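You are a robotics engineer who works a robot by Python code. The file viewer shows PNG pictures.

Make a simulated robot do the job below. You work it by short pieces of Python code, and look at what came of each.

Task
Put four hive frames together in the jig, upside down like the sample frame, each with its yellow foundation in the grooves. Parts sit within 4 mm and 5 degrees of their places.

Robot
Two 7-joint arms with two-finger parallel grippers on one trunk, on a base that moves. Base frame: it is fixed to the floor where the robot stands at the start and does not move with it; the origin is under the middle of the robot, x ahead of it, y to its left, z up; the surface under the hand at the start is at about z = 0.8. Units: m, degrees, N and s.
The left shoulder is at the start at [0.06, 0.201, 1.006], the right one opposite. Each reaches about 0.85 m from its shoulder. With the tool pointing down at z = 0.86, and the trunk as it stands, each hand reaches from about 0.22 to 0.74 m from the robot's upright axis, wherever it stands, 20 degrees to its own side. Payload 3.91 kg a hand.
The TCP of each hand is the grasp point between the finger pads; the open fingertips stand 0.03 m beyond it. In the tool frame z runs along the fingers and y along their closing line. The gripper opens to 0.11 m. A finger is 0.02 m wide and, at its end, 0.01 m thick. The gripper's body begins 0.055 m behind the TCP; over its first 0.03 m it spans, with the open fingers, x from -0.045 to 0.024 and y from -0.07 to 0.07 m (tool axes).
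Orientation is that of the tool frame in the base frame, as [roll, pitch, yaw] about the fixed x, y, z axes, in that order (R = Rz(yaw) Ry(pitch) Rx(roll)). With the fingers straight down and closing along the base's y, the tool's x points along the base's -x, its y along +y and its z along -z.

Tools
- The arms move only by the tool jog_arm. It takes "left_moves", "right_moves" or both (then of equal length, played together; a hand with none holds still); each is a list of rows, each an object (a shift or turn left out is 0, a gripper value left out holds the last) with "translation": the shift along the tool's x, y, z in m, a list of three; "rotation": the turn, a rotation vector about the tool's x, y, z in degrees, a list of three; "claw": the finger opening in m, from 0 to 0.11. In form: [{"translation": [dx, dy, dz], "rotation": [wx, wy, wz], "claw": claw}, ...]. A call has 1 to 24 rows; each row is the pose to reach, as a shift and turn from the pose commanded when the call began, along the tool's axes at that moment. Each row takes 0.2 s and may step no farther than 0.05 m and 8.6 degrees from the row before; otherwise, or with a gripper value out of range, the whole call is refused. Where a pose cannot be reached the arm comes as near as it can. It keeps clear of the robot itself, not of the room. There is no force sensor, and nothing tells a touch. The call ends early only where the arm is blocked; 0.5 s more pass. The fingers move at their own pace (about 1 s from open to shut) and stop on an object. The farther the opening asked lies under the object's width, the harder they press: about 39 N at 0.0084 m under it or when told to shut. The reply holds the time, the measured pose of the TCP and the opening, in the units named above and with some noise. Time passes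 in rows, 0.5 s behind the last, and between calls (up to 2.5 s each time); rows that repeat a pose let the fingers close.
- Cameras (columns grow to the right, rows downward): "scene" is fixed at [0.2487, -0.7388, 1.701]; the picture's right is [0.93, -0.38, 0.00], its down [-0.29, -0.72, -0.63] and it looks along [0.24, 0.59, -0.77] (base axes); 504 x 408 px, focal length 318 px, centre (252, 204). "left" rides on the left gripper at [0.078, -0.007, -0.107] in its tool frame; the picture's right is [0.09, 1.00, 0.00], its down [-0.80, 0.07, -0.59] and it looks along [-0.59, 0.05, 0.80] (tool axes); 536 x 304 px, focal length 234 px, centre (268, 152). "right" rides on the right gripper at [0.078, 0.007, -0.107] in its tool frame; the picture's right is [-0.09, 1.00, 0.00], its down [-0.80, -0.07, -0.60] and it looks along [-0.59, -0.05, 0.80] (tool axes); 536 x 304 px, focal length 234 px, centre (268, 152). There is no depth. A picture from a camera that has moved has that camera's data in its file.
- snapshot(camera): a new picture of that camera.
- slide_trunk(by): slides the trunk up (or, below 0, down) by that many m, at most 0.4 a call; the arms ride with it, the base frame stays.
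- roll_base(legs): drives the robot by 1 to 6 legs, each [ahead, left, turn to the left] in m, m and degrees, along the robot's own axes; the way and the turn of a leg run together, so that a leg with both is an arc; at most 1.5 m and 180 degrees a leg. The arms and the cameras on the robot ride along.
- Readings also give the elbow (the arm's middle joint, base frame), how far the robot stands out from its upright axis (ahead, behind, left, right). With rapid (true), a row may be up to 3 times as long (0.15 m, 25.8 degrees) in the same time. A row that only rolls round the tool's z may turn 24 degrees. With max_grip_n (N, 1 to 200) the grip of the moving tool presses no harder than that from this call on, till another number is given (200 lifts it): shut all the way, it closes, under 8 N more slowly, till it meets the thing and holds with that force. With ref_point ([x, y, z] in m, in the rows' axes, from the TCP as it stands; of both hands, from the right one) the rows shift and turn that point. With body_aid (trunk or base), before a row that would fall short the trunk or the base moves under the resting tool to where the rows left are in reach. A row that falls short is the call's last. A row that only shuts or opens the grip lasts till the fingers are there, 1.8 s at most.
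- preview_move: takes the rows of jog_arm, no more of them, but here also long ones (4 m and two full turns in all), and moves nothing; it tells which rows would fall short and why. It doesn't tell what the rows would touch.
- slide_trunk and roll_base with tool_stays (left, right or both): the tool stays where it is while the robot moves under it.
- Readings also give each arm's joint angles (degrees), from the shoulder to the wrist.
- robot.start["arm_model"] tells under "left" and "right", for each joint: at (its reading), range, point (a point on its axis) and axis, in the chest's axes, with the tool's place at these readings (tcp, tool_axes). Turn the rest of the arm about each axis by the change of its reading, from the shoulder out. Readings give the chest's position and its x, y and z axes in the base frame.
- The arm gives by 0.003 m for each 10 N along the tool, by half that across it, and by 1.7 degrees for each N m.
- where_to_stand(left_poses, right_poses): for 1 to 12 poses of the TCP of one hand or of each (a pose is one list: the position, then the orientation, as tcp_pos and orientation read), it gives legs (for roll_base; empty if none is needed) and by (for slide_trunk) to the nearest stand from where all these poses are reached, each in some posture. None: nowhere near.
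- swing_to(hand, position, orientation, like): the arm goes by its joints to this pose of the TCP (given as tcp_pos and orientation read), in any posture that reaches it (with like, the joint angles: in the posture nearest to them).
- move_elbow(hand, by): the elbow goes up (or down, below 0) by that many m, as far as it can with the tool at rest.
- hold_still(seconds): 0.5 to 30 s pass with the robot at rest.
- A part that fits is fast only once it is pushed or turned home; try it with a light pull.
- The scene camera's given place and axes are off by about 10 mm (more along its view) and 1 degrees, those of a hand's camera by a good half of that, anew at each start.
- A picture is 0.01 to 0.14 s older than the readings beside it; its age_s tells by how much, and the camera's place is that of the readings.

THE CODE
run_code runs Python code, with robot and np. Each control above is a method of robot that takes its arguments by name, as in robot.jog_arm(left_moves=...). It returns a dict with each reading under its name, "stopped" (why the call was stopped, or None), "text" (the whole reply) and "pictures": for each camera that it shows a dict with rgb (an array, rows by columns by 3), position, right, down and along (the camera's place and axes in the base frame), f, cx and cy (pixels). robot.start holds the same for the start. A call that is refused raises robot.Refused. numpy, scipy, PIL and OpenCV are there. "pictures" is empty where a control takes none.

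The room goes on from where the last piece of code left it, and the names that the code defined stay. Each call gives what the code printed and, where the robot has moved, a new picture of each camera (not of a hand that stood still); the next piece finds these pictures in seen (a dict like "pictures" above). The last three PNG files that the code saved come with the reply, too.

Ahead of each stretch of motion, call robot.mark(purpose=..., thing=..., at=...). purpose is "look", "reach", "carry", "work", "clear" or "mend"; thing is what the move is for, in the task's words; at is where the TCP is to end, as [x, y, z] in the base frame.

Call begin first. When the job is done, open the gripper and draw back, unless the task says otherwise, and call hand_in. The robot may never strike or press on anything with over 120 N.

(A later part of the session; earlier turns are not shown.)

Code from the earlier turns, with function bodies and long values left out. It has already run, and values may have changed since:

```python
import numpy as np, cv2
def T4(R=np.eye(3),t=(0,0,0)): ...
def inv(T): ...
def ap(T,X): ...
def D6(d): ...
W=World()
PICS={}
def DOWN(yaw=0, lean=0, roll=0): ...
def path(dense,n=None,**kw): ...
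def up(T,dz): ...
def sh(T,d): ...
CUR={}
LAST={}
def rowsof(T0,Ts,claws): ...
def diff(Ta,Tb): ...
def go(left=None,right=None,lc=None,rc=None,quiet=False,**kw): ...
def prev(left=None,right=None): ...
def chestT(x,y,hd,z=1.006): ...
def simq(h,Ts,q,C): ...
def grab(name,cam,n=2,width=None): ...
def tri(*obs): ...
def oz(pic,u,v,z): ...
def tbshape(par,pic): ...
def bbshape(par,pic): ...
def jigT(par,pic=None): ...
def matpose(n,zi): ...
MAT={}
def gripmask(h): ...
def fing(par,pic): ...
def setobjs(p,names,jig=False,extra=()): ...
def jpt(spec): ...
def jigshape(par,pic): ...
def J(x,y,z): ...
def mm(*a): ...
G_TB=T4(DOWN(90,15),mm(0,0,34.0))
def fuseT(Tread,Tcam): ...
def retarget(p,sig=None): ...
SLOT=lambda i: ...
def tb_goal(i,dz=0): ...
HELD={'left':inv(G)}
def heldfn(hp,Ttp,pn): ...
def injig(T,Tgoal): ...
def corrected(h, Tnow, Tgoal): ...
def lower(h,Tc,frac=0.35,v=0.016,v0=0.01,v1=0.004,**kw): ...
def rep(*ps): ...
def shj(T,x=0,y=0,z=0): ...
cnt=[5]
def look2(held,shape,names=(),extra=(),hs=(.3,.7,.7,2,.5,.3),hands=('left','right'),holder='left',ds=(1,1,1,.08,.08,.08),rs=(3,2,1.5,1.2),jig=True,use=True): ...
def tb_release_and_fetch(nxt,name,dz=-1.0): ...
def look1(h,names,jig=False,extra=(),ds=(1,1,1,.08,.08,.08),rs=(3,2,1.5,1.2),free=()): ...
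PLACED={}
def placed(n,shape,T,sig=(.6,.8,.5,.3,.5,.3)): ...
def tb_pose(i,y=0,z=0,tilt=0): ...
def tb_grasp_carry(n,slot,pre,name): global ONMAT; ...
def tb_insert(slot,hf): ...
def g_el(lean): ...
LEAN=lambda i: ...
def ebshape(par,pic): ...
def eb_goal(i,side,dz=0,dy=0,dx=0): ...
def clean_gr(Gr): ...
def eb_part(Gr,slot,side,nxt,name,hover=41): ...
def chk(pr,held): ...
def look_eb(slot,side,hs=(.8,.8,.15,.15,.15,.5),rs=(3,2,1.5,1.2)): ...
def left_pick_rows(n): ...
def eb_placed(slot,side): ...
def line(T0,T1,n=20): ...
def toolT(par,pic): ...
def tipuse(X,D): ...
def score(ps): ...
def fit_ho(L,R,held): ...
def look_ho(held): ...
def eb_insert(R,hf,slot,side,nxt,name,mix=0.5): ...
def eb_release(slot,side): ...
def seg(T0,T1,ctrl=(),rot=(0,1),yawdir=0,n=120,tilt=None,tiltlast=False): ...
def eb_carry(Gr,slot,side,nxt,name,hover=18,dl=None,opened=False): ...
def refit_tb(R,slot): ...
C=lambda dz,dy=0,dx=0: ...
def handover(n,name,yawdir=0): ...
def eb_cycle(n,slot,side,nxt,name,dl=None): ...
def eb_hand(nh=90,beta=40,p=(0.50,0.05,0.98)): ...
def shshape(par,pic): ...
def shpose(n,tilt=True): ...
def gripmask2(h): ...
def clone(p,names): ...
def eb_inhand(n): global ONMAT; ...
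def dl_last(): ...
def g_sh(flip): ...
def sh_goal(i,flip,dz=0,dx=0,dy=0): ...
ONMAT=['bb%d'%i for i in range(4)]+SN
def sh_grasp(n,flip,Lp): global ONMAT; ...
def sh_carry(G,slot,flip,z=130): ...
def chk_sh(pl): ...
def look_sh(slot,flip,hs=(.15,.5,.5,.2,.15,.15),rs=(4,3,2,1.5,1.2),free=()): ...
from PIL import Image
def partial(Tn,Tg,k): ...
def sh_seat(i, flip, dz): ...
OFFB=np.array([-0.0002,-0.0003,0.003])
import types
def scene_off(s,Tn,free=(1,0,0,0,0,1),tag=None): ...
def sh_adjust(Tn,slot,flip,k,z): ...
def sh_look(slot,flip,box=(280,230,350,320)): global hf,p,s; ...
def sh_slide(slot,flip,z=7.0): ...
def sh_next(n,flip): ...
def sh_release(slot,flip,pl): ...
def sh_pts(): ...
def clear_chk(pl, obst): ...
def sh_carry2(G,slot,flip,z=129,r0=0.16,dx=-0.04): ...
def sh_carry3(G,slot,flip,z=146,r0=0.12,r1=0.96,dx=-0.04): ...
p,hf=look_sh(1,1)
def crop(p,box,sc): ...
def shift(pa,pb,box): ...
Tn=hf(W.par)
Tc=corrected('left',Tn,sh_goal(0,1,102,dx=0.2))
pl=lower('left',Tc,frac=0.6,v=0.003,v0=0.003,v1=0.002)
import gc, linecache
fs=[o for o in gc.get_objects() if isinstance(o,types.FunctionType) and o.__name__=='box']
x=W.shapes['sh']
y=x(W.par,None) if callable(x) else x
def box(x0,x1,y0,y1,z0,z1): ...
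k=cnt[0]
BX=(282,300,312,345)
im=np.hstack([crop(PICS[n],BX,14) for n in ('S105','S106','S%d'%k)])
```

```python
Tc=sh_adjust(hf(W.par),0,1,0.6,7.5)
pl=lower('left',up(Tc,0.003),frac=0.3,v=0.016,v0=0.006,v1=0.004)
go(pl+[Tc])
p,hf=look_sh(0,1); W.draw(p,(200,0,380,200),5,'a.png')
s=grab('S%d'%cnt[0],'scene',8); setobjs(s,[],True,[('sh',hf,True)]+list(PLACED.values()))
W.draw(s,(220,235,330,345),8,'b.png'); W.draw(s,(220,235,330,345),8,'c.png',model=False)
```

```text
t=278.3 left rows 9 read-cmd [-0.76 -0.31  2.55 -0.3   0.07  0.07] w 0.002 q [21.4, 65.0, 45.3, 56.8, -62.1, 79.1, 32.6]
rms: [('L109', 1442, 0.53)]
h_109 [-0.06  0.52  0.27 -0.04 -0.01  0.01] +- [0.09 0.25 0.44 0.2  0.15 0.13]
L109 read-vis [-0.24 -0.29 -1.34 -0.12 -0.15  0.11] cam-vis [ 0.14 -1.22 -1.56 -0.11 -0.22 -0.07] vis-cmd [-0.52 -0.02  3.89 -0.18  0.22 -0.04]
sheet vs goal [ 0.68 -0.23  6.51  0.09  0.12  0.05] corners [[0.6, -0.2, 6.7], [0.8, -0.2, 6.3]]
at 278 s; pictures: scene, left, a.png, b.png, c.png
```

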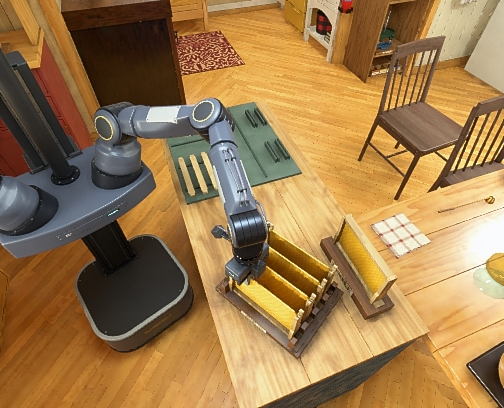

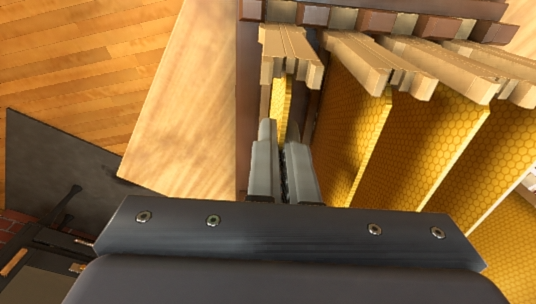

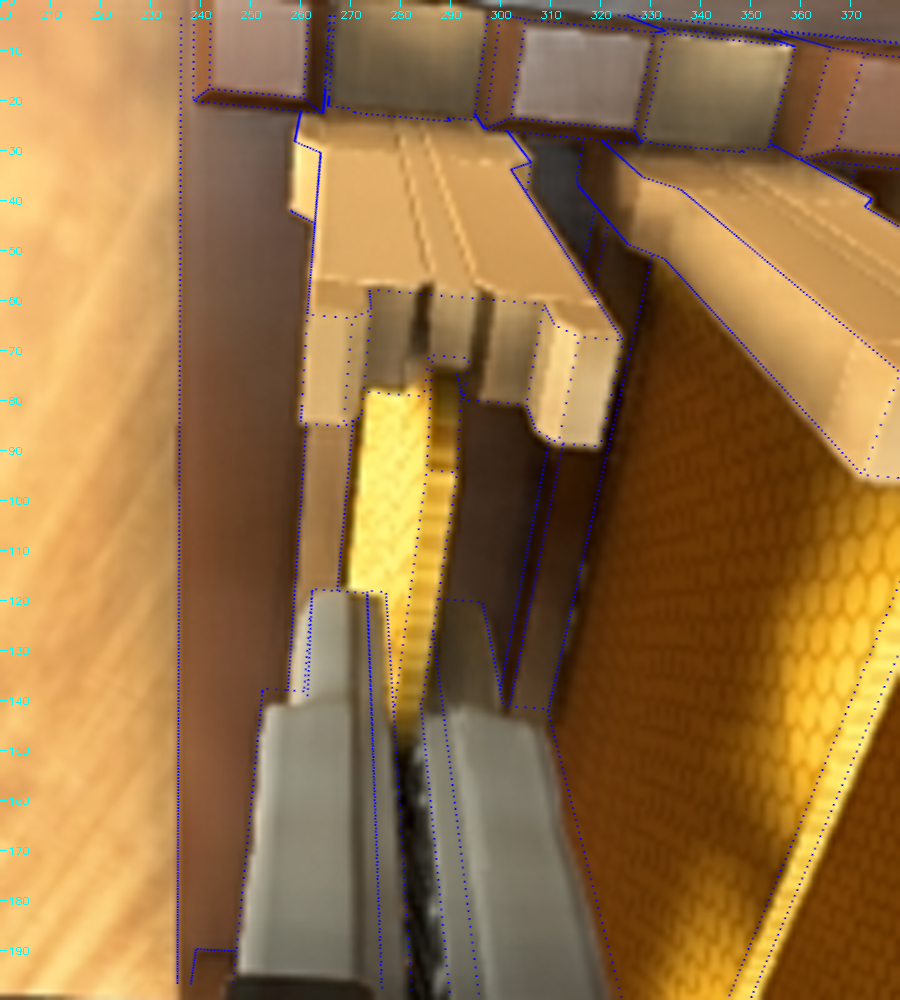

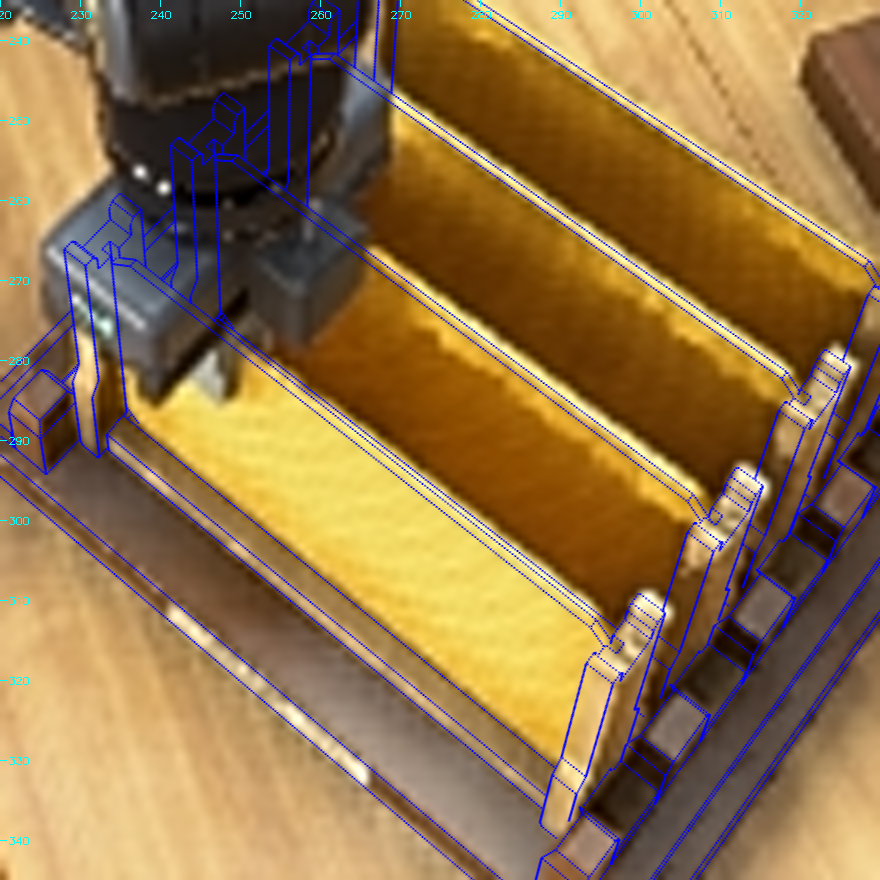

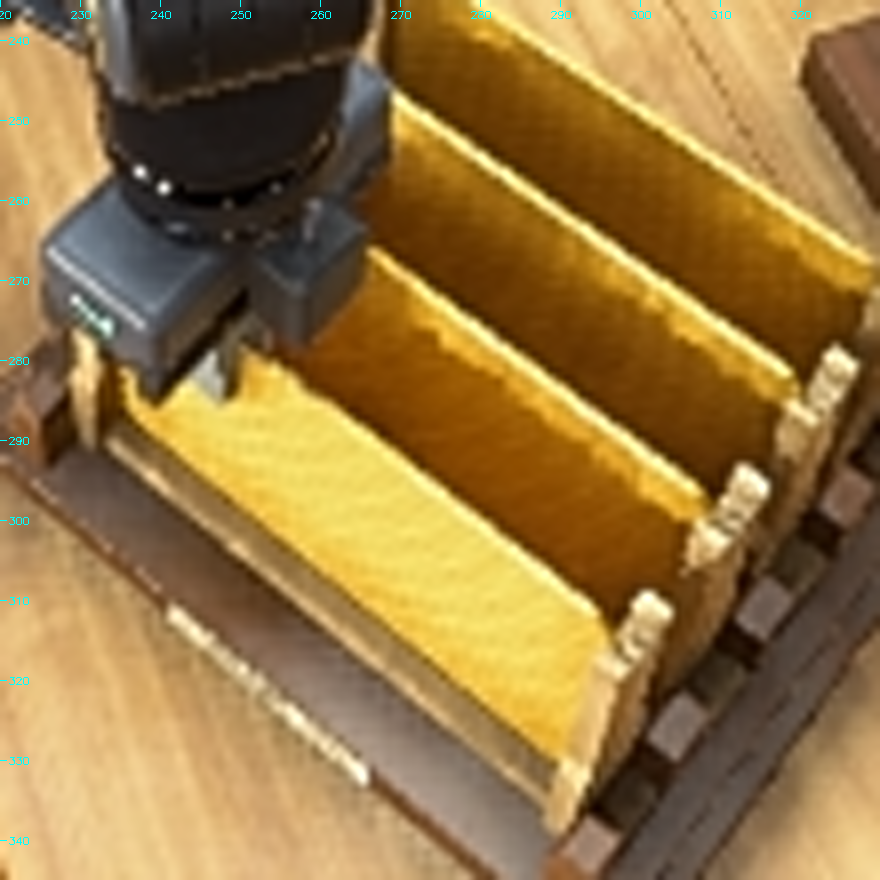

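```python
def src(n):
    for k in sorted([k for k in linecache.cache if k.startswith('code')],key=lambda s:-int(s[4:])):
        L=linecache.cache[k][2]
        for i,l in enumerate(L):
            if l.startswith('def %s('%n):
                j=i+1
                while j<len(L) and (L[j].startswith(' ') or L[j].strip()==''): j+=1
                print(''.join(L[i:j])); return
for n in ('simq','chestT','oz','bbshape','go','path','heldfn','setobjs','DOWN','tb_grasp_carry','gripmask2'): src(n)
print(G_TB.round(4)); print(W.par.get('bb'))
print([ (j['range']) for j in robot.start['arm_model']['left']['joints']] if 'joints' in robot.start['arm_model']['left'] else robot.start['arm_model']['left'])
```

```text
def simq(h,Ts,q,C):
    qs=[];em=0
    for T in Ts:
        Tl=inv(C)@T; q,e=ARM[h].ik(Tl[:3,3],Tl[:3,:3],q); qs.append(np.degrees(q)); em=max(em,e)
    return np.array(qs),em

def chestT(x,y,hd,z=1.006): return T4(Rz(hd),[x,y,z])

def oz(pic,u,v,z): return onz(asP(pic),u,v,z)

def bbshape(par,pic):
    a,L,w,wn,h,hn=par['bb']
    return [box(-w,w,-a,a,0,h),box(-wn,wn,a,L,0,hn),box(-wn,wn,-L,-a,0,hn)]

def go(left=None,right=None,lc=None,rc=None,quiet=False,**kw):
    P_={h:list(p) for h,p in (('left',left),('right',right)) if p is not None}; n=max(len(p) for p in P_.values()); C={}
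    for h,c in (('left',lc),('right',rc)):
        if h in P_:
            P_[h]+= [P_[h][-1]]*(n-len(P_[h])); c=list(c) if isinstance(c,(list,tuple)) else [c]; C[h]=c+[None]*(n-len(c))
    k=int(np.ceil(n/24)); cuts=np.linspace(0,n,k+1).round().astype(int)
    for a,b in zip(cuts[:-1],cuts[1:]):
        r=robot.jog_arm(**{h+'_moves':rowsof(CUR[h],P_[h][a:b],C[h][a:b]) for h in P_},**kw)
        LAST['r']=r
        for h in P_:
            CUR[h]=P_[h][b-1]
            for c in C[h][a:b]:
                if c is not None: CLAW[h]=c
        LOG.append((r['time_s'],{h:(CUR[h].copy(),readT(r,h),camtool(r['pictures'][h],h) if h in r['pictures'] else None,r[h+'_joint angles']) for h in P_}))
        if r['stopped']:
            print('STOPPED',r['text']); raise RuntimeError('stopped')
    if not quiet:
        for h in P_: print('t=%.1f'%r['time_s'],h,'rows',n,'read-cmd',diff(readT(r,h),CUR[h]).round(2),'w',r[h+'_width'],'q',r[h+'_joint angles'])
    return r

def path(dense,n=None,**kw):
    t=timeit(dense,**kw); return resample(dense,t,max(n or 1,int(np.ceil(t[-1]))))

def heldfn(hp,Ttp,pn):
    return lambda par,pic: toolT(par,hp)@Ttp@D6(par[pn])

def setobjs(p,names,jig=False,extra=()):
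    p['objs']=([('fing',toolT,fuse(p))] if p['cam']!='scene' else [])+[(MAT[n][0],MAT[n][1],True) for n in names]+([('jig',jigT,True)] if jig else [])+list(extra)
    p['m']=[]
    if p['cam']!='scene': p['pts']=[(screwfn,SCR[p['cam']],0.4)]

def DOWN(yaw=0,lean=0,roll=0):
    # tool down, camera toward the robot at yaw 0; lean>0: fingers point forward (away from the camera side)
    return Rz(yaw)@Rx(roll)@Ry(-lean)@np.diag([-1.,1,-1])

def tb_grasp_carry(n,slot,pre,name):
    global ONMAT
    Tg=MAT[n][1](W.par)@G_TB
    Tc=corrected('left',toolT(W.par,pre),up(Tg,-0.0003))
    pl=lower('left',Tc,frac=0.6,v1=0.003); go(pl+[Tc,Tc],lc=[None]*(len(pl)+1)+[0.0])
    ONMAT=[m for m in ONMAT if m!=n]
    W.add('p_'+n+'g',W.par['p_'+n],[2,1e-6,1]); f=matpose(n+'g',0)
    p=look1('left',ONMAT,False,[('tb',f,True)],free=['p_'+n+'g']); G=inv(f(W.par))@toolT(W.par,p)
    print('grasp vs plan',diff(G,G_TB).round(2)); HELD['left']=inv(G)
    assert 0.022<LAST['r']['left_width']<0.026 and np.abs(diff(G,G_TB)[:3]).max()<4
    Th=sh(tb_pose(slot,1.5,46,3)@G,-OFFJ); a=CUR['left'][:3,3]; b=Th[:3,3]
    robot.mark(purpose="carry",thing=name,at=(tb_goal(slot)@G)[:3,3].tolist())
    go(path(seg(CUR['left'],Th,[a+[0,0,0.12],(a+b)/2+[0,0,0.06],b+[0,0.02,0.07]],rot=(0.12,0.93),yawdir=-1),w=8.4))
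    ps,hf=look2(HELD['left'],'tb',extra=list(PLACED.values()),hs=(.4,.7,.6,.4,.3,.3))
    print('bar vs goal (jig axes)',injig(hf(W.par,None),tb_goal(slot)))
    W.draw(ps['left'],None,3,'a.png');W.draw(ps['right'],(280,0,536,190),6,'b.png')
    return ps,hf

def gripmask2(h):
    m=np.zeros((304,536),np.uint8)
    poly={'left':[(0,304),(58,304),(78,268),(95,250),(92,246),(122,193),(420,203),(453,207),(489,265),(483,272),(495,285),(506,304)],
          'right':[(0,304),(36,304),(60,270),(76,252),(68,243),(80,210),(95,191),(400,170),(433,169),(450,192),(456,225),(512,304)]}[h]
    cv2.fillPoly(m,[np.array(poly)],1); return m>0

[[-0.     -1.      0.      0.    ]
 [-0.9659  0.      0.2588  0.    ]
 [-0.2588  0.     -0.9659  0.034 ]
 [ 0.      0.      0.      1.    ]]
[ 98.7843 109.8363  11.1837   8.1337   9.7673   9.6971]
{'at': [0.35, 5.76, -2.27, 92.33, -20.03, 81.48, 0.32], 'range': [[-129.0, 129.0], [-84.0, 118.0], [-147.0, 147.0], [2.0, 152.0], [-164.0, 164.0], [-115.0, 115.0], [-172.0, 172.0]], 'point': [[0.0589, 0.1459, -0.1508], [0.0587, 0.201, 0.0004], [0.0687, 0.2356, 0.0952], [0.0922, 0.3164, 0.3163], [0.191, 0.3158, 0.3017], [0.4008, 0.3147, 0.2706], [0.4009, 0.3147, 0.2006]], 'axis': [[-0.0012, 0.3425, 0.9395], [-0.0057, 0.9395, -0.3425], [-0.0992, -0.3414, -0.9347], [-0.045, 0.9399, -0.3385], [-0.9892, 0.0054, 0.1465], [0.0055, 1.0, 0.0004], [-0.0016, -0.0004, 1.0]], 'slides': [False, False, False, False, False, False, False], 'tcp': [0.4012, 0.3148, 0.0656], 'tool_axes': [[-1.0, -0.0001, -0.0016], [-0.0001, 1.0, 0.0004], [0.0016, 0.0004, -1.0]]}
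at 278 s; pictures: none, as the robot has not moved
```

```python
r=LAST['r']; print({k:v for k,v in r.items() if k not in ('pictures','text')})
for nm,uv in (('railA',[(45,63),(10,61)]),('railB',[(86,155),(60,156)])):
    for u,v in uv:
        X=oz(PICS['L88'],u,v,0.818); print(nm,np.round(X,4),(ap(inv(MAT['bb3'][1](W.par)),np.array(X))*1e3).round(1))
for u,v in ((7,107),(118,177),(0,200)): print('hearth',np.round(oz(PICS['L109'],u,v,0.02),3))
G_BB=T4(DOWN(-90),mm(0,55,28))
def bb_goal(i,dz=0,dx=0,dy=0): return sh_goal(i,0,130.3+dz,dx,dy)
BBn=['bb0','bb1','bb2','bb3']
q0=np.radians(r['left_joint angles'])
def trial(x,y,hd,z=1.125,G=G_BB):
    C_=chestT(x,y,hd,z); out=[]
    q=q0; cur=up(bb_goal(0)@G,0.06)
    for n,sl in zip(BBn[::-1],(3,2,1,0)):
        Tg=MAT[n][1](W.par)@G; Tp=bb_goal(sl)@G
        qs,e=simq('left',line(cur,up(Tg,0.1),20)+line(up(Tg,0.1),Tg,4),q,C_); q=np.radians(qs[-1]); out.append((n,qs[-1].round().tolist(),round(e,4)))
        qs,e=simq('left',line(Tg,up(Tg,0.1),4)+line(up(Tg,0.1),up(Tp,0.05),20)+line(up(Tp,0.05),Tp,3),q,C_); q=np.radians(qs[-1]); out.append((sl,qs[-1].round().tolist(),round(e,4))); cur=up(Tp,0.05)
    print((x,y,hd,z)); [print('  ',o) for o in out]
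trial(-0.023,0.166,-73.5)
trial(-0.06,-0.02,-73.5)
trial(-0.07,-0.05,-55)
```

```text
{'stopped': None, 'time_s': 278.3, 'left_tcp_pos': [0.3862, -0.3699, 0.9541], 'left_orientation': [180.0, 0.1, 117.1], 'left_width': 0.002, 'left_joint angles': [21.4, 65.0, 45.3, 56.8, -62.1, 79.1, 32.6], 'left_elbow': [0.413, -0.0628, 1.2213], 'right_tcp_pos': [-0.1642, -0.3867, 1.1871], 'right_orientation': [-179.6, 0.0, -46.8], 'right_width': 0.0295, 'right_joint angles': [-38.3, 30.3, -60.0, 75.3, 7.1, 82.5, 136.0], 'right_elbow': [-0.1623, -0.0749, 1.4321], "left joints allow a turn about the tool's z of": [200.0, -150.0], 'trunk travel left (down, up)': [-0.57, 0.02], 'robot x, y, heading': [-0.026, 0.1654, -73.5], 'stands out': [0.681, 0.287, 0.434, 0.353], 'chest position': [-0.0238, 0.1653, 1.1239], 'chest axes': [[0.2841, -0.9588, -0.0025], [0.9588, 0.2841, -0.0001], [0.0008, -0.0023, 1.0]]}
railA [0.518  0.2417 0.818 ] [20.3 66.5 -0. ]
railA [0.4809 0.242  0.818 ] [-16.7  65.5  -0. ]
railB [0.5116 0.1135 0.818 ] [ 18.4 -61.9  -0. ]
railB [0.4741 0.1101 0.818 ] [-19.  -66.6  -0. ]
hearth [-0.483 -1.392  0.02 ]
hearth [ 0.07  -1.585  0.02 ]
hearth [-0.543 -2.206  0.02 ]
(-0.023, 0.166, -73.5, 1.125)
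   ('bb3', [104.0, 29.0, 23.0, 120.0, -45.0, 17.0, -63.0], np.float64(0.0))
   (3, [32.0, 56.0, 37.0, 54.0, -51.0, 78.0, 13.0], np.float64(0.0))
   ('bb2', [99.0, 26.0, 13.0, 129.0, -50.0, 8.0, -58.0], np.float64(0.0))
   (2, [28.0, 58.0, 39.0, 56.0, -54.0, 78.0, 20.0], np.float64(0.0))
   ('bb1', [87.0, 25.0, -5.0, 137.0, -37.0, -4.0, -72.0], np.float64(0.0))
   (1, [25.0, 61.0, 45.0, 57.0, -59.0, 80.0, 27.0], np.float64(0.0))
   ('bb0', [104.0, 27.0, 9.0, 145.0, 10.0, -12.0, -125.0], np.float64(0.0))
   (0, [21.0, 64.0, 47.0, 55.0, -62.0, 82.0, 32.0], np.float64(0.0))
(-0.06, -0.02, -73.5, 1.125)
   ('bb3', [121.0, 36.0, 16.0, 96.0, -6.0, 30.0, -123.0], np.float64(0.0))
   (3, [51.0, 32.0, 27.0, 87.0, -38.0, 59.0, 0.0], np.float64(0.0))
   ('bb2', [121.0, 33.0, 10.0, 104.0, 6.0, 24.0, -137.0], np.float64(0.0))
   (2, [48.0, 32.0, 30.0, 92.0, -41.0, 58.0, 9.0], np.float64(0.0))
   ('bb1', [122.0, 32.0, 5.0, 112.0, 20.0, 20.0, -154.0], np.float64(0.0))
   (1, [47.0, 34.0, 37.0, 96.0, -47.0, 60.0, 21.0], np.float64(0.0))
   ('bb0', [125.0, 31.0, 3.0, 118.0, 28.0, 17.0, -167.0], np.float64(0.0069))
   (0, [50.0, 41.0, 52.0, 98.0, -58.0, 67.0, 35.0], np.float64(0.0069))
(-0.07, -0.05, -55, 1.125)
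   ('bb3', [117.0, 43.0, 46.0, 97.0, -52.0, 40.0, -84.0], np.float64(0.0))
   (3, [38.0, 49.0, 43.0, 77.0, -55.0, 72.0, 8.0], np.float64(0.0))
   ('bb2', [112.0, 35.0, 31.0, 106.0, -39.0, 28.0, -94.0], np.float64(0.0))
   (2, [32.0, 47.0, 39.0, 82.0, -52.0, 69.0, 14.0], np.float64(0.0))
   ('bb1', [112.0, 31.0, 23.0, 114.0, -30.0, 20.0, -104.0], np.float64(0.0))
   (1, [28.0, 48.0, 42.0, 85.0, -55.0, 69.0, 23.0], np.float64(0.0))
   ('bb0', [112.0, 28.0, 16.0, 121.0, -19.0, 13.0, -119.0], np.float64(0.0))
   (0, [25.0, 51.0, 46.0, 88.0, -59.0, 71.0, 32.0], np.float64(0.0))
at 278 s; pictures: none, as the robot has not moved
```

```python
G_BB=T4(DOWN(-90),mm(0,48,28))
c=CUR['left']
for n in BBn[::-1]:
    Tg=MAT[n][1](W.par)@G_BB
    pl=[up(c,0.06),up(Tg,0.17),up(Tg,0.04),Tg]
    rr=robot.preview_move(left_moves=rowsof(c,pl,[0.034]*4))
    print(n,Tg[:3,3].round(3),rr['text'][:600])
```

```text
bb3 [0.497 0.224 0.846] every row is in reach
bb2 [0.449 0.225 0.846] every row is in reach
bb1 [0.401 0.227 0.846] every row is in reach
bb0 [0.354 0.229 0.846] every row is in reach
at 278 s; pictures: scene
```

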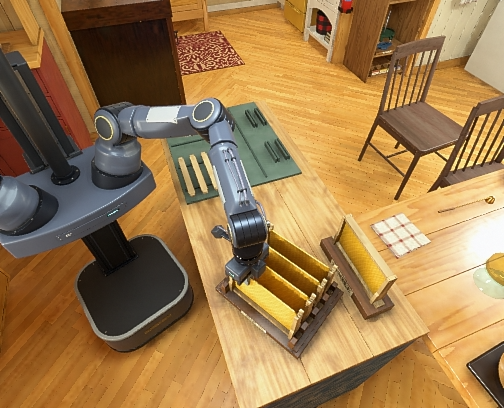

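```python
def bb_next(n,rise=0.045,off=(0,0,0.002)):
    c=CUR['left']; c1=up(c,rise)
    Tp=sh(up(MAT[n][1](W.par)@G_BB,0.024),-np.array(off)); a=c1[:3,3]; b=Tp[:3,3]
    d=line(c,c1)+seg(c1,Tp,[a+[0,0,0.045],np.r_[a[:2]*0.4+b[:2]*0.6,1.04],b+[0,0,0.07]],rot=(0.1,0.85))[1:]
    return path(d,w=8.5,v=0.049,v0=0.012,v1=0.008,acc=0.012)
pl=bb_next('bb3')
for T in pl: print(T[:3,3].round(3),(ap(inv(jigT(W.par)),T[:3,3])*1e3).round())
prev(pl)
```

```text
[ 0.387 -0.37   0.969] [-76.  55. 148.]
[ 0.387 -0.369  0.999] [-76.  55. 178.]
[ 0.394 -0.333  1.016] [-53.  84. 194.]
[ 0.403 -0.286  1.021] [-24. 122. 200.]
[ 0.411 -0.238  1.021] [  6. 161. 200.]
[ 0.42  -0.19   1.019] [ 35. 199. 198.]
[ 0.429 -0.143  1.015] [ 65. 238. 194.]
[ 0.438 -0.095  1.009] [ 94. 276. 188.]
[ 0.447 -0.048  1.001] [123. 314. 180.]
[ 0.455 -0.001  0.991] [152. 352. 170.]
[0.464 0.045 0.979] [181. 389. 158.]
[0.472 0.091 0.964] [209. 426. 143.]
[0.481 0.135 0.947] [237. 462. 125.]
[0.488 0.176 0.925] [262. 495. 103.]
[0.494 0.206 0.902] [281. 519.  81.]
[0.496 0.221 0.882] [290. 531.  60.]
[0.497 0.224 0.868] [292. 533.  47.]
every row is in reach
at 278 s; pictures: scene
```

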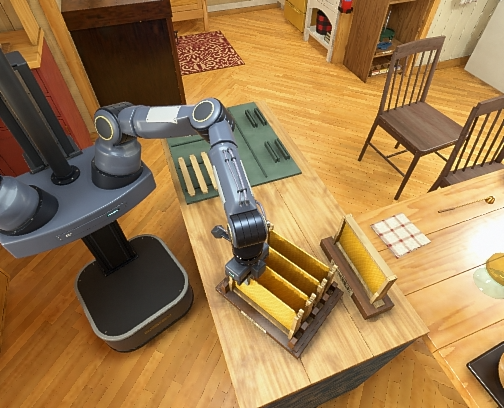

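```python
sh_release(0,1,pl)
robot.mark(purpose='reach',thing='first bottom bar',at=(MAT['bb3'][1](W.par)@G_BB)[:3,3].round(3).tolist())
go(pl,lc=[None]*5+[0.036])
Lp=look1('left',ONMAT,ds=(1.5,1.5,1.5,.1,.1,.1))
W.draw(Lp,None,2.5,'b.png')
print(diff(toolT(W.par,Lp),MAT['bb3'][1](W.par)@G_BB).round(2))
```

```text
t=279.3 left rows 1 read-cmd [-1.56 -0.71  2.05 -0.25 -0.02  0.07] w 0.0241 q [21.4, 65.1, 45.2, 56.8, -62.2, 79.1, 32.6]
rms: [('L110', 1340, 0.54)]
L110 read-vis [-1.66 -0.8   1.76 -0.11 -0.05  0.07] cam-vis [ 0.81 -2.3   1.12  0.08 -0.09  0.04] vis-cmd [ 0.09  0.09  0.29 -0.15  0.03  0.  ]
q_SH0 [-0.13 -0.09 -1.87  0.12 -0.08  0.17] +- [0.38 0.63 1.4  0.23 0.18 0.08]
t=283.3 left rows 17 read-cmd [ 0.38 -1.12  1.27 -0.   -0.    0.08] w 0.0365 q [110.9, 26.3, 32.8, 121.2, -47.3, 22.2, -59.7]
rms: [('L111', 1195, 0.21)]
L111 read-vis [-1.74 -0.41  1.59 -0.04 -0.13  0.04] cam-vis [-0.15 -1.31 -0.68  0.01 -0.15 -0.09] vis-cmd [ 2.12 -0.71 -0.32  0.04  0.13  0.04]
Traceback (most recent call last):
  File "code110", line 6, in <module>
    W.draw(Lp,None,2.5,'b.png')
    ~~~~~~^^^^^^^^^^^^^^^^^^^^^
cv2.error: OpenCV(4.12.0) :-1: error: (-5:Bad argument) in function 'line'
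> Overload resolution failed:
>  - Can't parse 'pt1'. Sequence item with index 0 has a wrong type
>  - Can't parse 'pt1'. Sequence item with index 0 has a wrong type
at 283 s; pictures: scene, left, a.png
```

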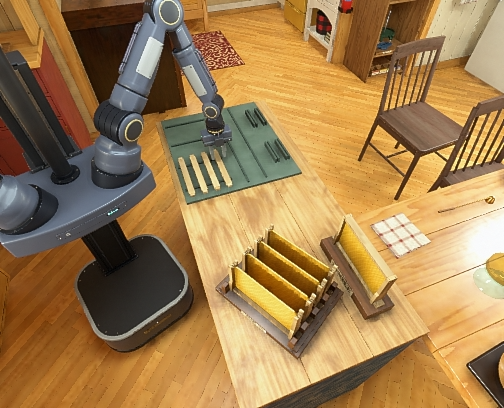

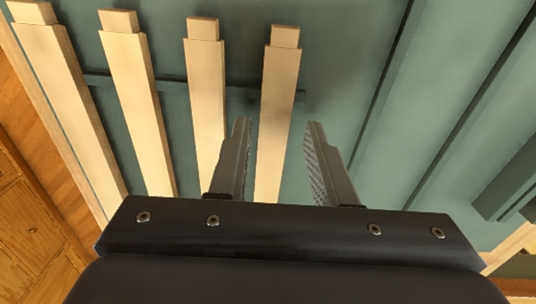

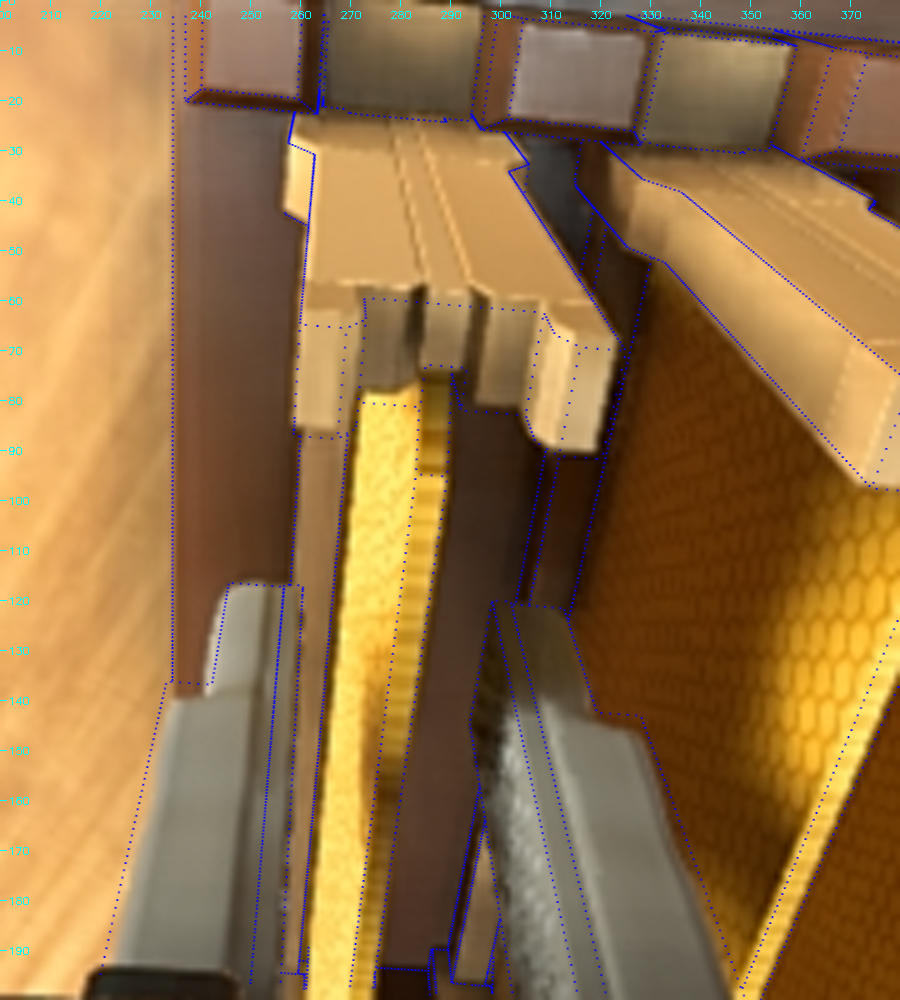

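```python
W.draw(Lp,(150,0,380,210),5,'b.png')
print(diff(toolT(W.par,Lp),MAT['bb3'][1](W.par)@G_BB).round(2))
for u,v in ((303,91),(303,101),(232,88),(232,97)):
    X=oz(Lp,u,v,0.818); print((ap(inv(MAT['bb3'][1](W.par)),np.array(X))*1e3).round(1))
src('matpose'); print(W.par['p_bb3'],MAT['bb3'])
```

```text
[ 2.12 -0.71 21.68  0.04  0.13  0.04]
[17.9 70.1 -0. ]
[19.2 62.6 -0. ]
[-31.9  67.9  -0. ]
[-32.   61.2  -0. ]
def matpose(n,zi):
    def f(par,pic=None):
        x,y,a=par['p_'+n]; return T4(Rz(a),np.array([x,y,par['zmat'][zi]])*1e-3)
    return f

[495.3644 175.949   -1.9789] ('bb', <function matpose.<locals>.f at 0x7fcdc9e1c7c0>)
at 283 s; pictures: b.png
```

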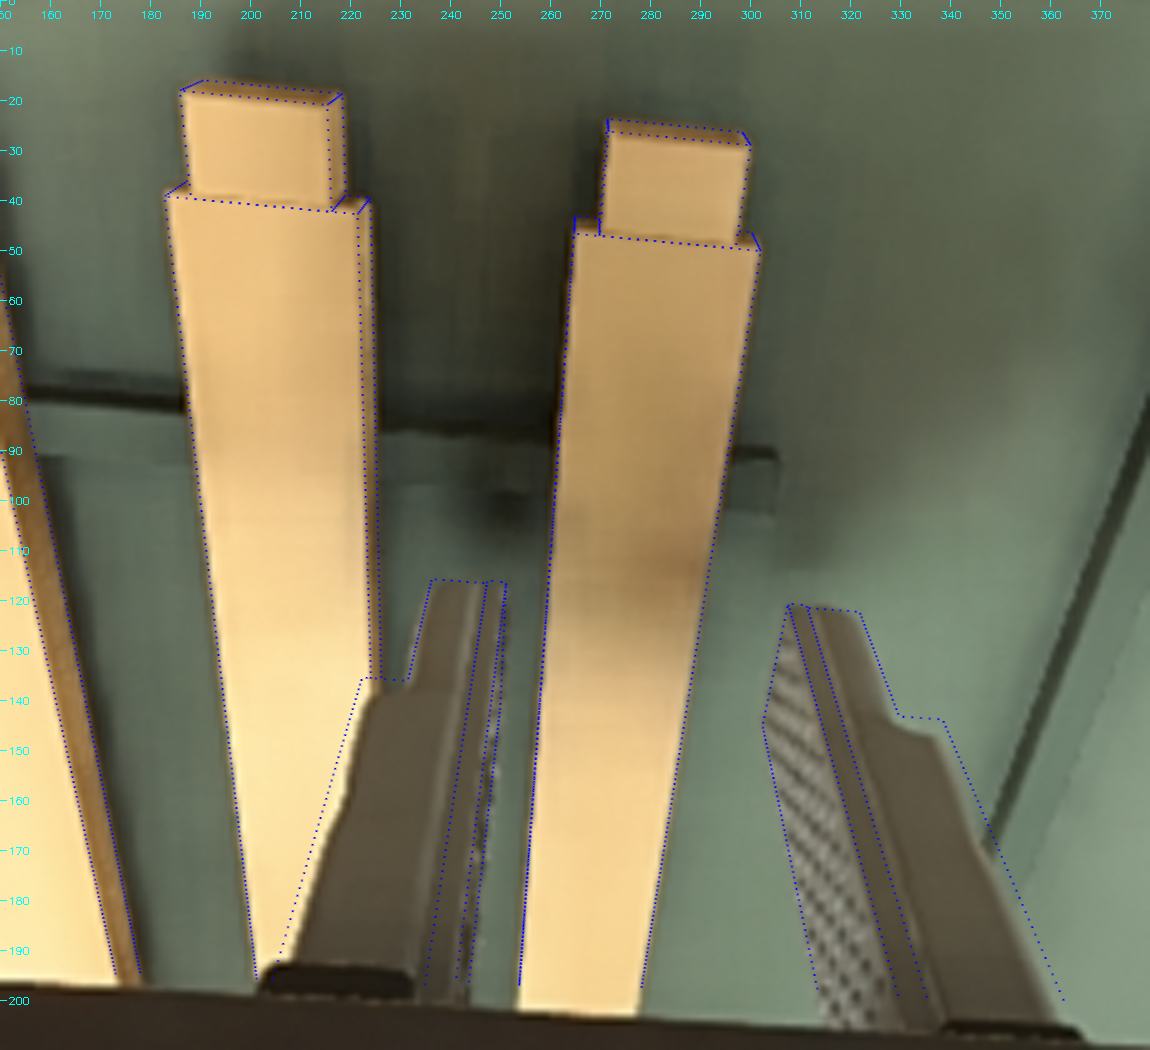

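```python
def bb_grasp(n,Lp):
    global ONMAT
    Tg=MAT[n][1](W.par)@G_BB; Tc=corrected('left',toolT(W.par,Lp),up(Tg,-0.0005))
    pl=lower('left',Tc,frac=0.5,v1=0.003); go(pl+[Tc,Tc],lc=[None]*(len(pl)+1)+[0.0])
    ONMAT=[m for m in ONMAT if m!=n]
    W.add('p_'+n+'g',W.par['p_'+n],[2,.4,.8]); f=matpose(n+'g',1 if abs(matpose(n,1)(W.par)[2,3]-MAT[n][1](W.par)[2,3])<1e-7 else 0)
    assert abs(f(W.par)[2,3]-MAT[n][1](W.par)[2,3])<1e-6
    p=look1('left',ONMAT,False,[('bb',f,True)],free=['p_'+n+'g'],ds=(1.5,1.5,1.5,.1,.1,.1)); G=inv(f(W.par))@toolT(W.par,p)
    print('grasp vs plan',diff(G,G_BB).round(2),'moved',(W.par['p_'+n+'g']-W.par['p_'+n]).round(2)); HELD['left']=inv(G); W.draw(p,(150,0,380,210),5,'a.png'); return G
def bb_carry(G,slot,dz=15):
    c=CUR['left']; c1=up(c,0.02); Te=sh(bb_goal(slot,dz)@G,-OFFB); a=c1[:3,3]; b=Te[:3,3]
    d=line(c,c1)+seg(c1,Te,[a+[0,0,0.13],np.r_[a[:2]*0.5+b[:2]*0.5,1.06],b+[0,0,0.06]],rot=(0.15,0.9))[1:]
    return path(d,w=8.5,v=0.049,v0=0.012,v1=0.006,acc=0.011)
def chk_bb(pl):
    Ji=inv(jigT(W.par))
    for T in pl:
        X=ap(T@HELD['left'],np.array([mm(0,-110,0),mm(0,110,0)])); print(T[:3,3].round(3),(ap(Ji,X)*1e3).round().tolist())
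print(W.par['zmat'],MAT['bb3'][1](W.par)[2,3])
G=bb_grasp('bb3',Lp)
pl=bb_carry(G,3); chk_bb(pl); prev(pl)
```

```text
[817.778  818.0319 817.7176] 0.8180319344106636
t=285.1 left rows 5 read-cmd [ 1.5  -0.73  3.36 -0.07 -0.27  0.12] w 0.021 q [106.8, 29.1, 27.3, 121.1, -52.3, 18.4, -55.3]
rms: [('L112', 904, 0.27)]
L112 read-vis [ 0.03 -0.92  1.34 -0.09 -0.12  0.04] cam-vis [ 0.63 -1.64 -0.44 -0.04 -0.14 -0.03] vis-cmd [ 1.47  0.19  2.01  0.02 -0.15  0.08]
grasp vs plan [ 0.13  0.89  1.83 -0.02 -0.28 -0.07] moved [-0.72  0.02  0.11]
[0.495 0.225 0.863] [[213.0, 396.0, 12.0], [320.0, 588.0, 12.0]]
[0.495 0.221 0.891] [[212.0, 392.0, 40.0], [318.0, 585.0, 40.0]]
[0.496 0.202 0.925] [[204.0, 375.0, 74.0], [311.0, 567.0, 74.0]]
[0.498 0.166 0.956] [[193.0, 340.0, 105.0], [295.0, 535.0, 105.0]]
[0.501 0.124 0.98 ] [[182.0, 299.0, 129.0], [276.0, 498.0, 129.0]]
[0.504 0.079 0.998] [[170.0, 254.0, 147.0], [255.0, 457.0, 147.0]]
[0.507 0.032 1.012] [[159.0, 209.0, 161.0], [234.0, 416.0, 160.0]]
[ 0.509 -0.015  1.022] [[147.0, 163.0, 171.0], [212.0, 373.0, 171.0]]
[ 0.512 -0.063  1.029] [[136.0, 116.0, 178.0], [190.0, 330.0, 178.0]]
[ 0.515 -0.111  1.034] [[125.0, 70.0, 183.0], [167.0, 286.0, 183.0]]
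[ 0.518 -0.16   1.035] [[114.0, 24.0, 184.0], [145.0, 242.0, 184.0]]
[ 0.521 -0.208  1.034] [[103.0, -21.0, 183.0], [122.0, 198.0, 183.0]]
[ 0.524 -0.252  1.027] [[93.0, -61.0, 176.0], [102.0, 158.0, 176.0]]
[ 0.526 -0.283  1.017] [[86.0, -90.0, 166.0], [87.0, 130.0, 166.0]]
[ 0.527 -0.301  1.004] [[81.0, -107.0, 153.0], [79.0, 113.0, 153.0]]
[ 0.527 -0.304  0.993] [[79.0, -110.0, 142.0], [78.0, 110.0, 142.0]]
every row is in reach
at 285 s; pictures: scene, left, a.png
```

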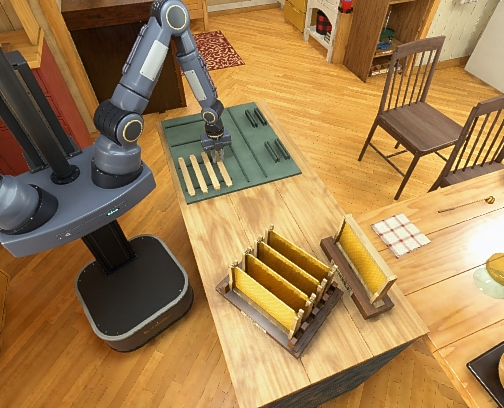

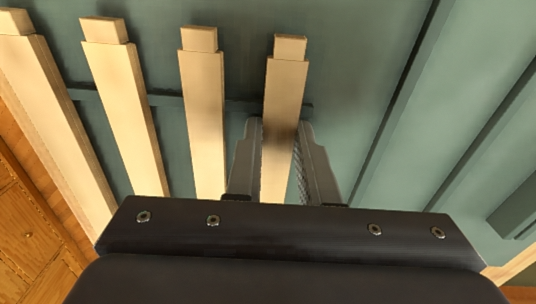

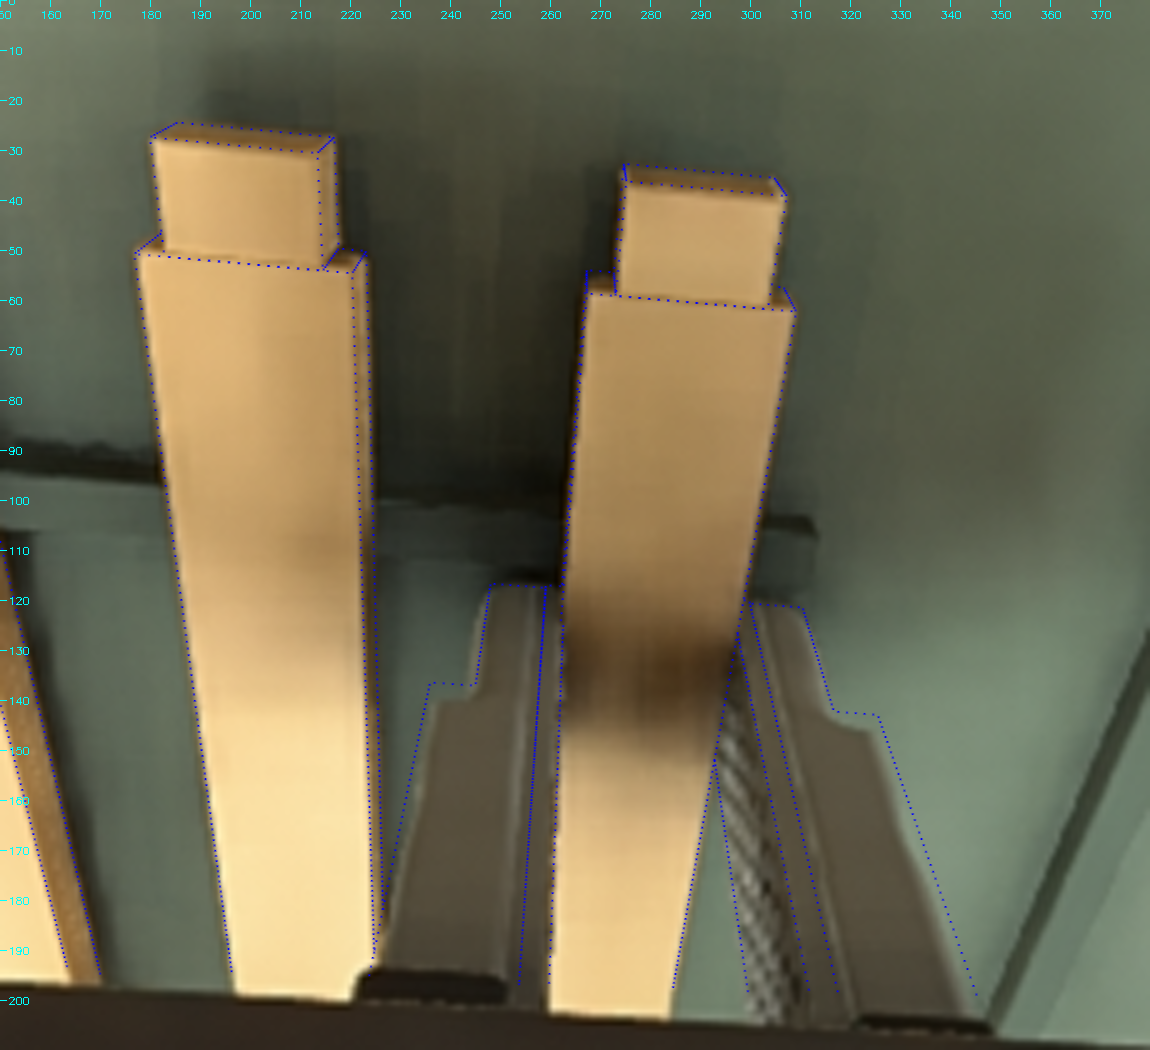

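```python
def look_bb(slot,hs=(.15,.4,.5,.4,.3,.15),rs=(4,3,2,1.5,1.2),free=(),draw=True):
    global p,hf,s
    cnt[0]+=1; k=cnt[0]; pp=grab('L%d'%k,'left',3); held=HELD['left']; P0=T4(t=mm(0,48,5))
    W.add('h_%d'%k,np.zeros(6),hs); h_=lambda par,pic=None: toolT(par,pp)@held@P0@D6(par['h_%d'%k])@inv(P0)
    setobjs(pp,[],True,[('bb',h_,True)]+list(PLACED.values())); W.prior['d_'+pp['name']][1][:]=[1.5,1.5,1.5,.1,.1,.1]
    W.fit([pp],['d_'+pp['name']],rs=rs[:2],thr=6,show=False)
    W.fit([pp],['d_'+pp['name'],'h_%d'%k]+list(free),rs=rs[2:],thr=6); W.show(['h_%d'%k]+list(free)); rep(pp)
    Tn=h_(W.par); Ji=inv(jigT(W.par)); c=np.array([mm(0,-105,0),mm(0,105,0)])
    print('bar vs goal',injig(Tn,bb_goal(slot)),'ends',((ap(Ji@Tn,c)-ap(Ji@bb_goal(slot),c))*1e3).round(1).tolist())
    p,hf=pp,h_
    if draw:
        W.draw(p,(235,0,345,110),9,'a.png')
        s=grab('S%d'%k,'scene',8); setobjs(s,[],True,[('bb',hf,True)]+list(PLACED.values()))
        u,v=[(297,315),(310,298),(321,284),(333,269)][slot]; W.draw(s,(u-35,v-35,u+20,v+20),14,'b.png'); W.draw(s,(u-35,v-35,u+20,v+20),14,'c.png',model=False)
pl=bb_carry(G,3,16)
robot.mark(purpose='carry',thing='first bottom bar',at=(bb_goal(3)@G)[:3,3].round(3).tolist())
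go(pl)
look_bb(3)
```

```text
t=288.8 left rows 16 read-cmd [ 0.36 -0.35  1.45  0.12 -0.19 -0.25] w 0.021 q [30.8, 55.8, 37.6, 51.7, -51.6, 80.4, 12.3]
rms: [('L113', 1733, 0.49)]
h_113 [ 0.03 -0.32 -0.65 -0.22 -0.24  0.04] +- [0.06 0.09 0.33 0.3  0.27 0.08]
L113 read-vis [-0.26  0.35  1.36  0.02 -0.17  0.22] cam-vis [ 0.36 -1.27  0.12  0.03 -0.16  0.18] vis-cmd [ 0.62 -0.7   0.09  0.09 -0.02 -0.47]
bar vs goal [ 0.25 -1.03 12.56 -0.14 -0.3  -0.44] ends [[-0.6, -1.0, 12.8], [1.1, -1.0, 12.3]]
at 289 s; pictures: scene, left, a.png, b.png, c.png
```

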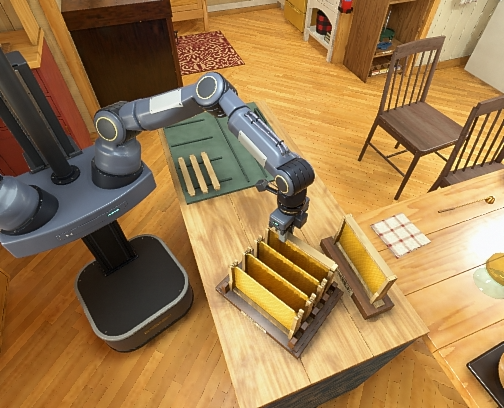

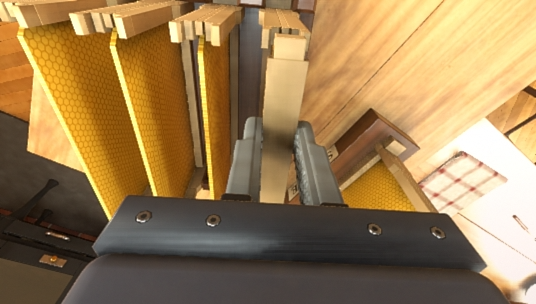

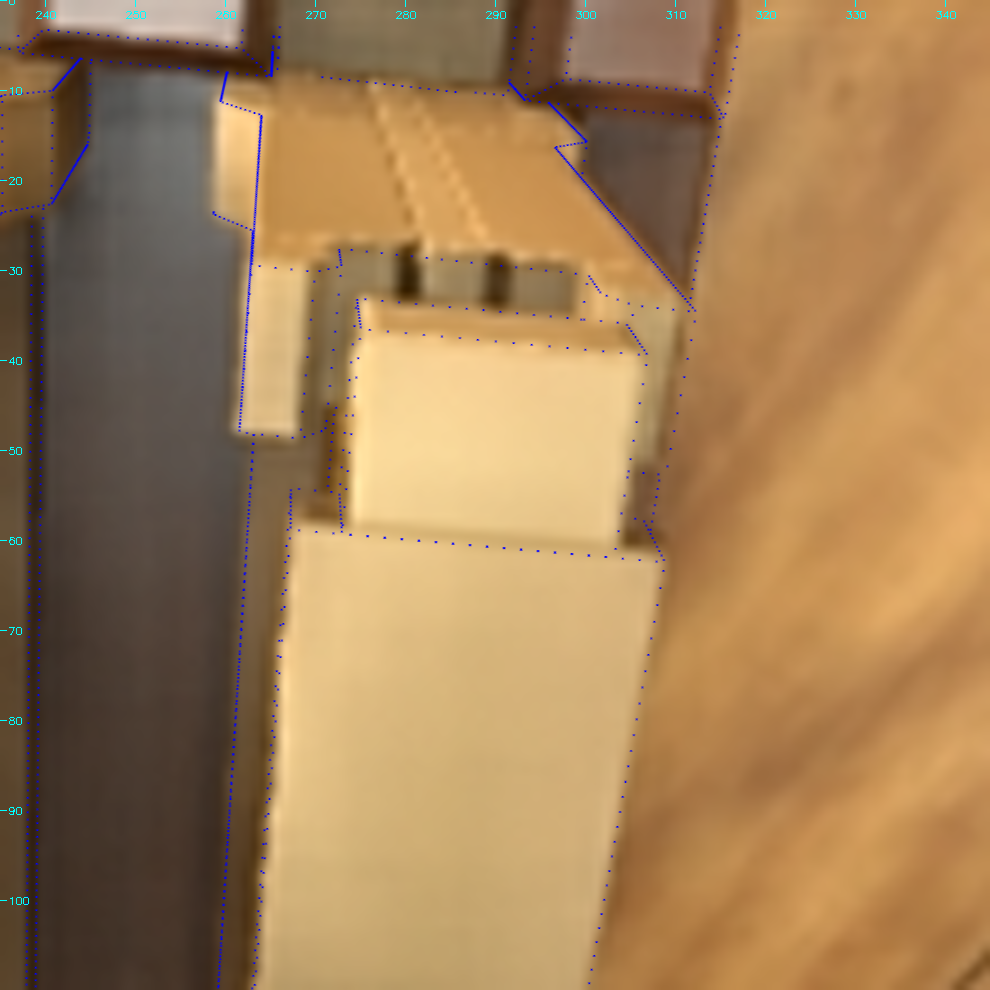

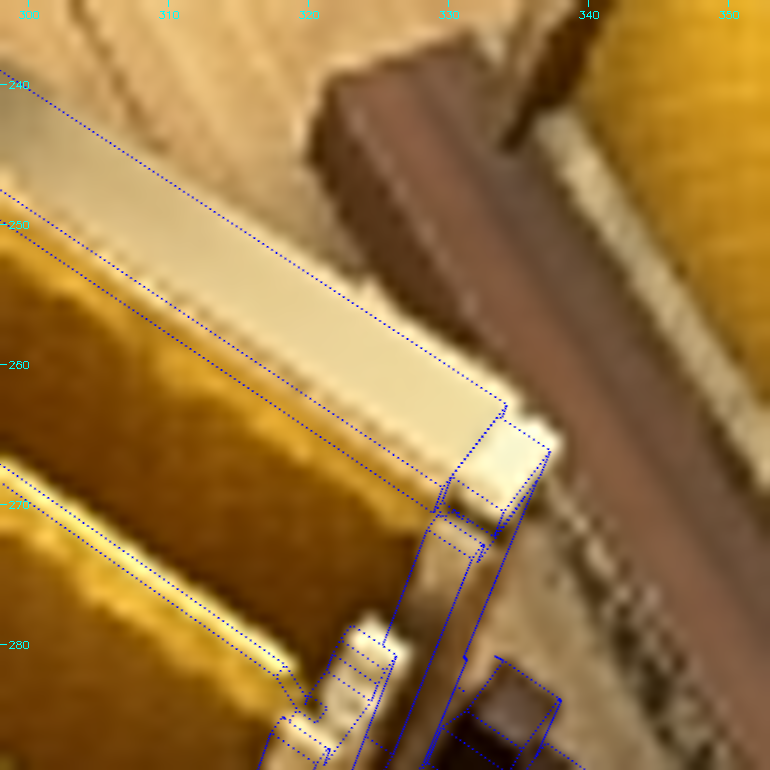

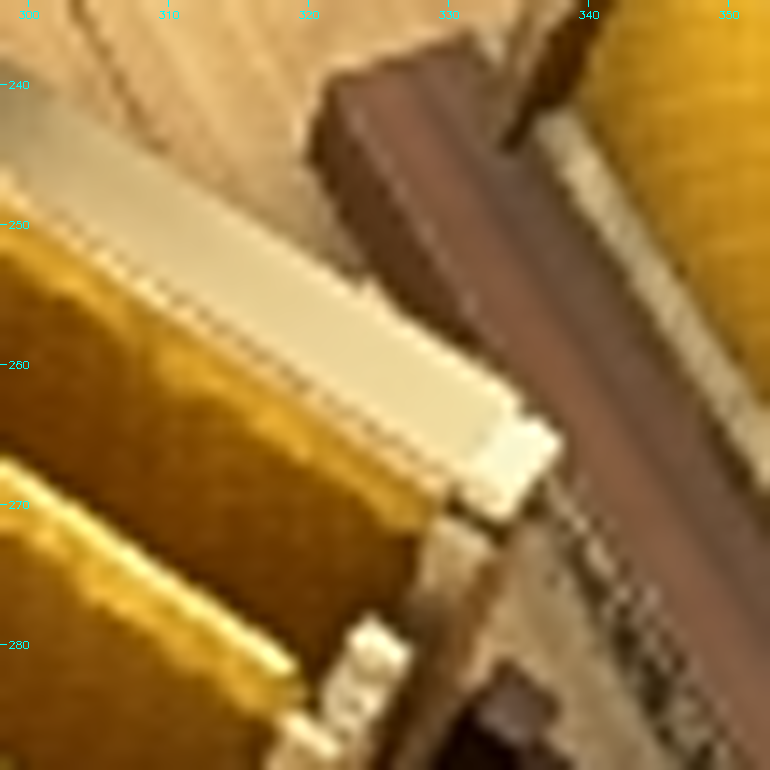

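```python
def refit_near(slot):
    nm='q_EB%dL'%slot; k=p['name'][1:]
    W.prior[nm][0][:]=W.par[nm] if isinstance(W.prior[nm][0],np.ndarray) else W.prior[nm][0]
    W.fit([p],['d_'+p['name'],'h_'+k,nm],rs=(2,1.5,1.2),thr=6,show=False); W.show([nm])
    Ji=inv(jigT(W.par)); print('near groove top',(ap(Ji@PLACED['EB%dL'%slot][1](W.par),mm(130,0,9.5))*1e3).round(1))
    Tn=hf(W.par); c=np.array([mm(0,-105,0),mm(0,105,0)])
    print('bar vs goal',injig(Tn,bb_goal(slot)),'ends',((ap(Ji@Tn,c)-ap(Ji@bb_goal(slot),c))*1e3).round(1).tolist())
print(W.prior['q_EB3L'],W.par['q_EB3L'])
refit_near(3); W.draw(p,(235,0,345,110),9,'a.png')
```

```text
(array([0., 0., 0., 0., 0., 0.]), array([0.15, 0.7 , 0.7 , 0.7 , 0.3 , 0.15])) [-0.1884  0.9735 -0.0508 -0.8015 -0.0327 -0.0925]
q_EB3L [-0.22  1.34  0.02 -1.11  0.14 -0.05] +- [0.15 0.14 0.15 0.26 0.08 0.07]
near groove top [ 77.3 100.4 129.8]
bar vs goal [ 0.39 -1.15 12.35 -0.21 -0.29 -0.54] ends [[-0.6, -1.1, 12.7], [1.4, -1.1, 12.0]]
at 289 s; pictures: a.png
```

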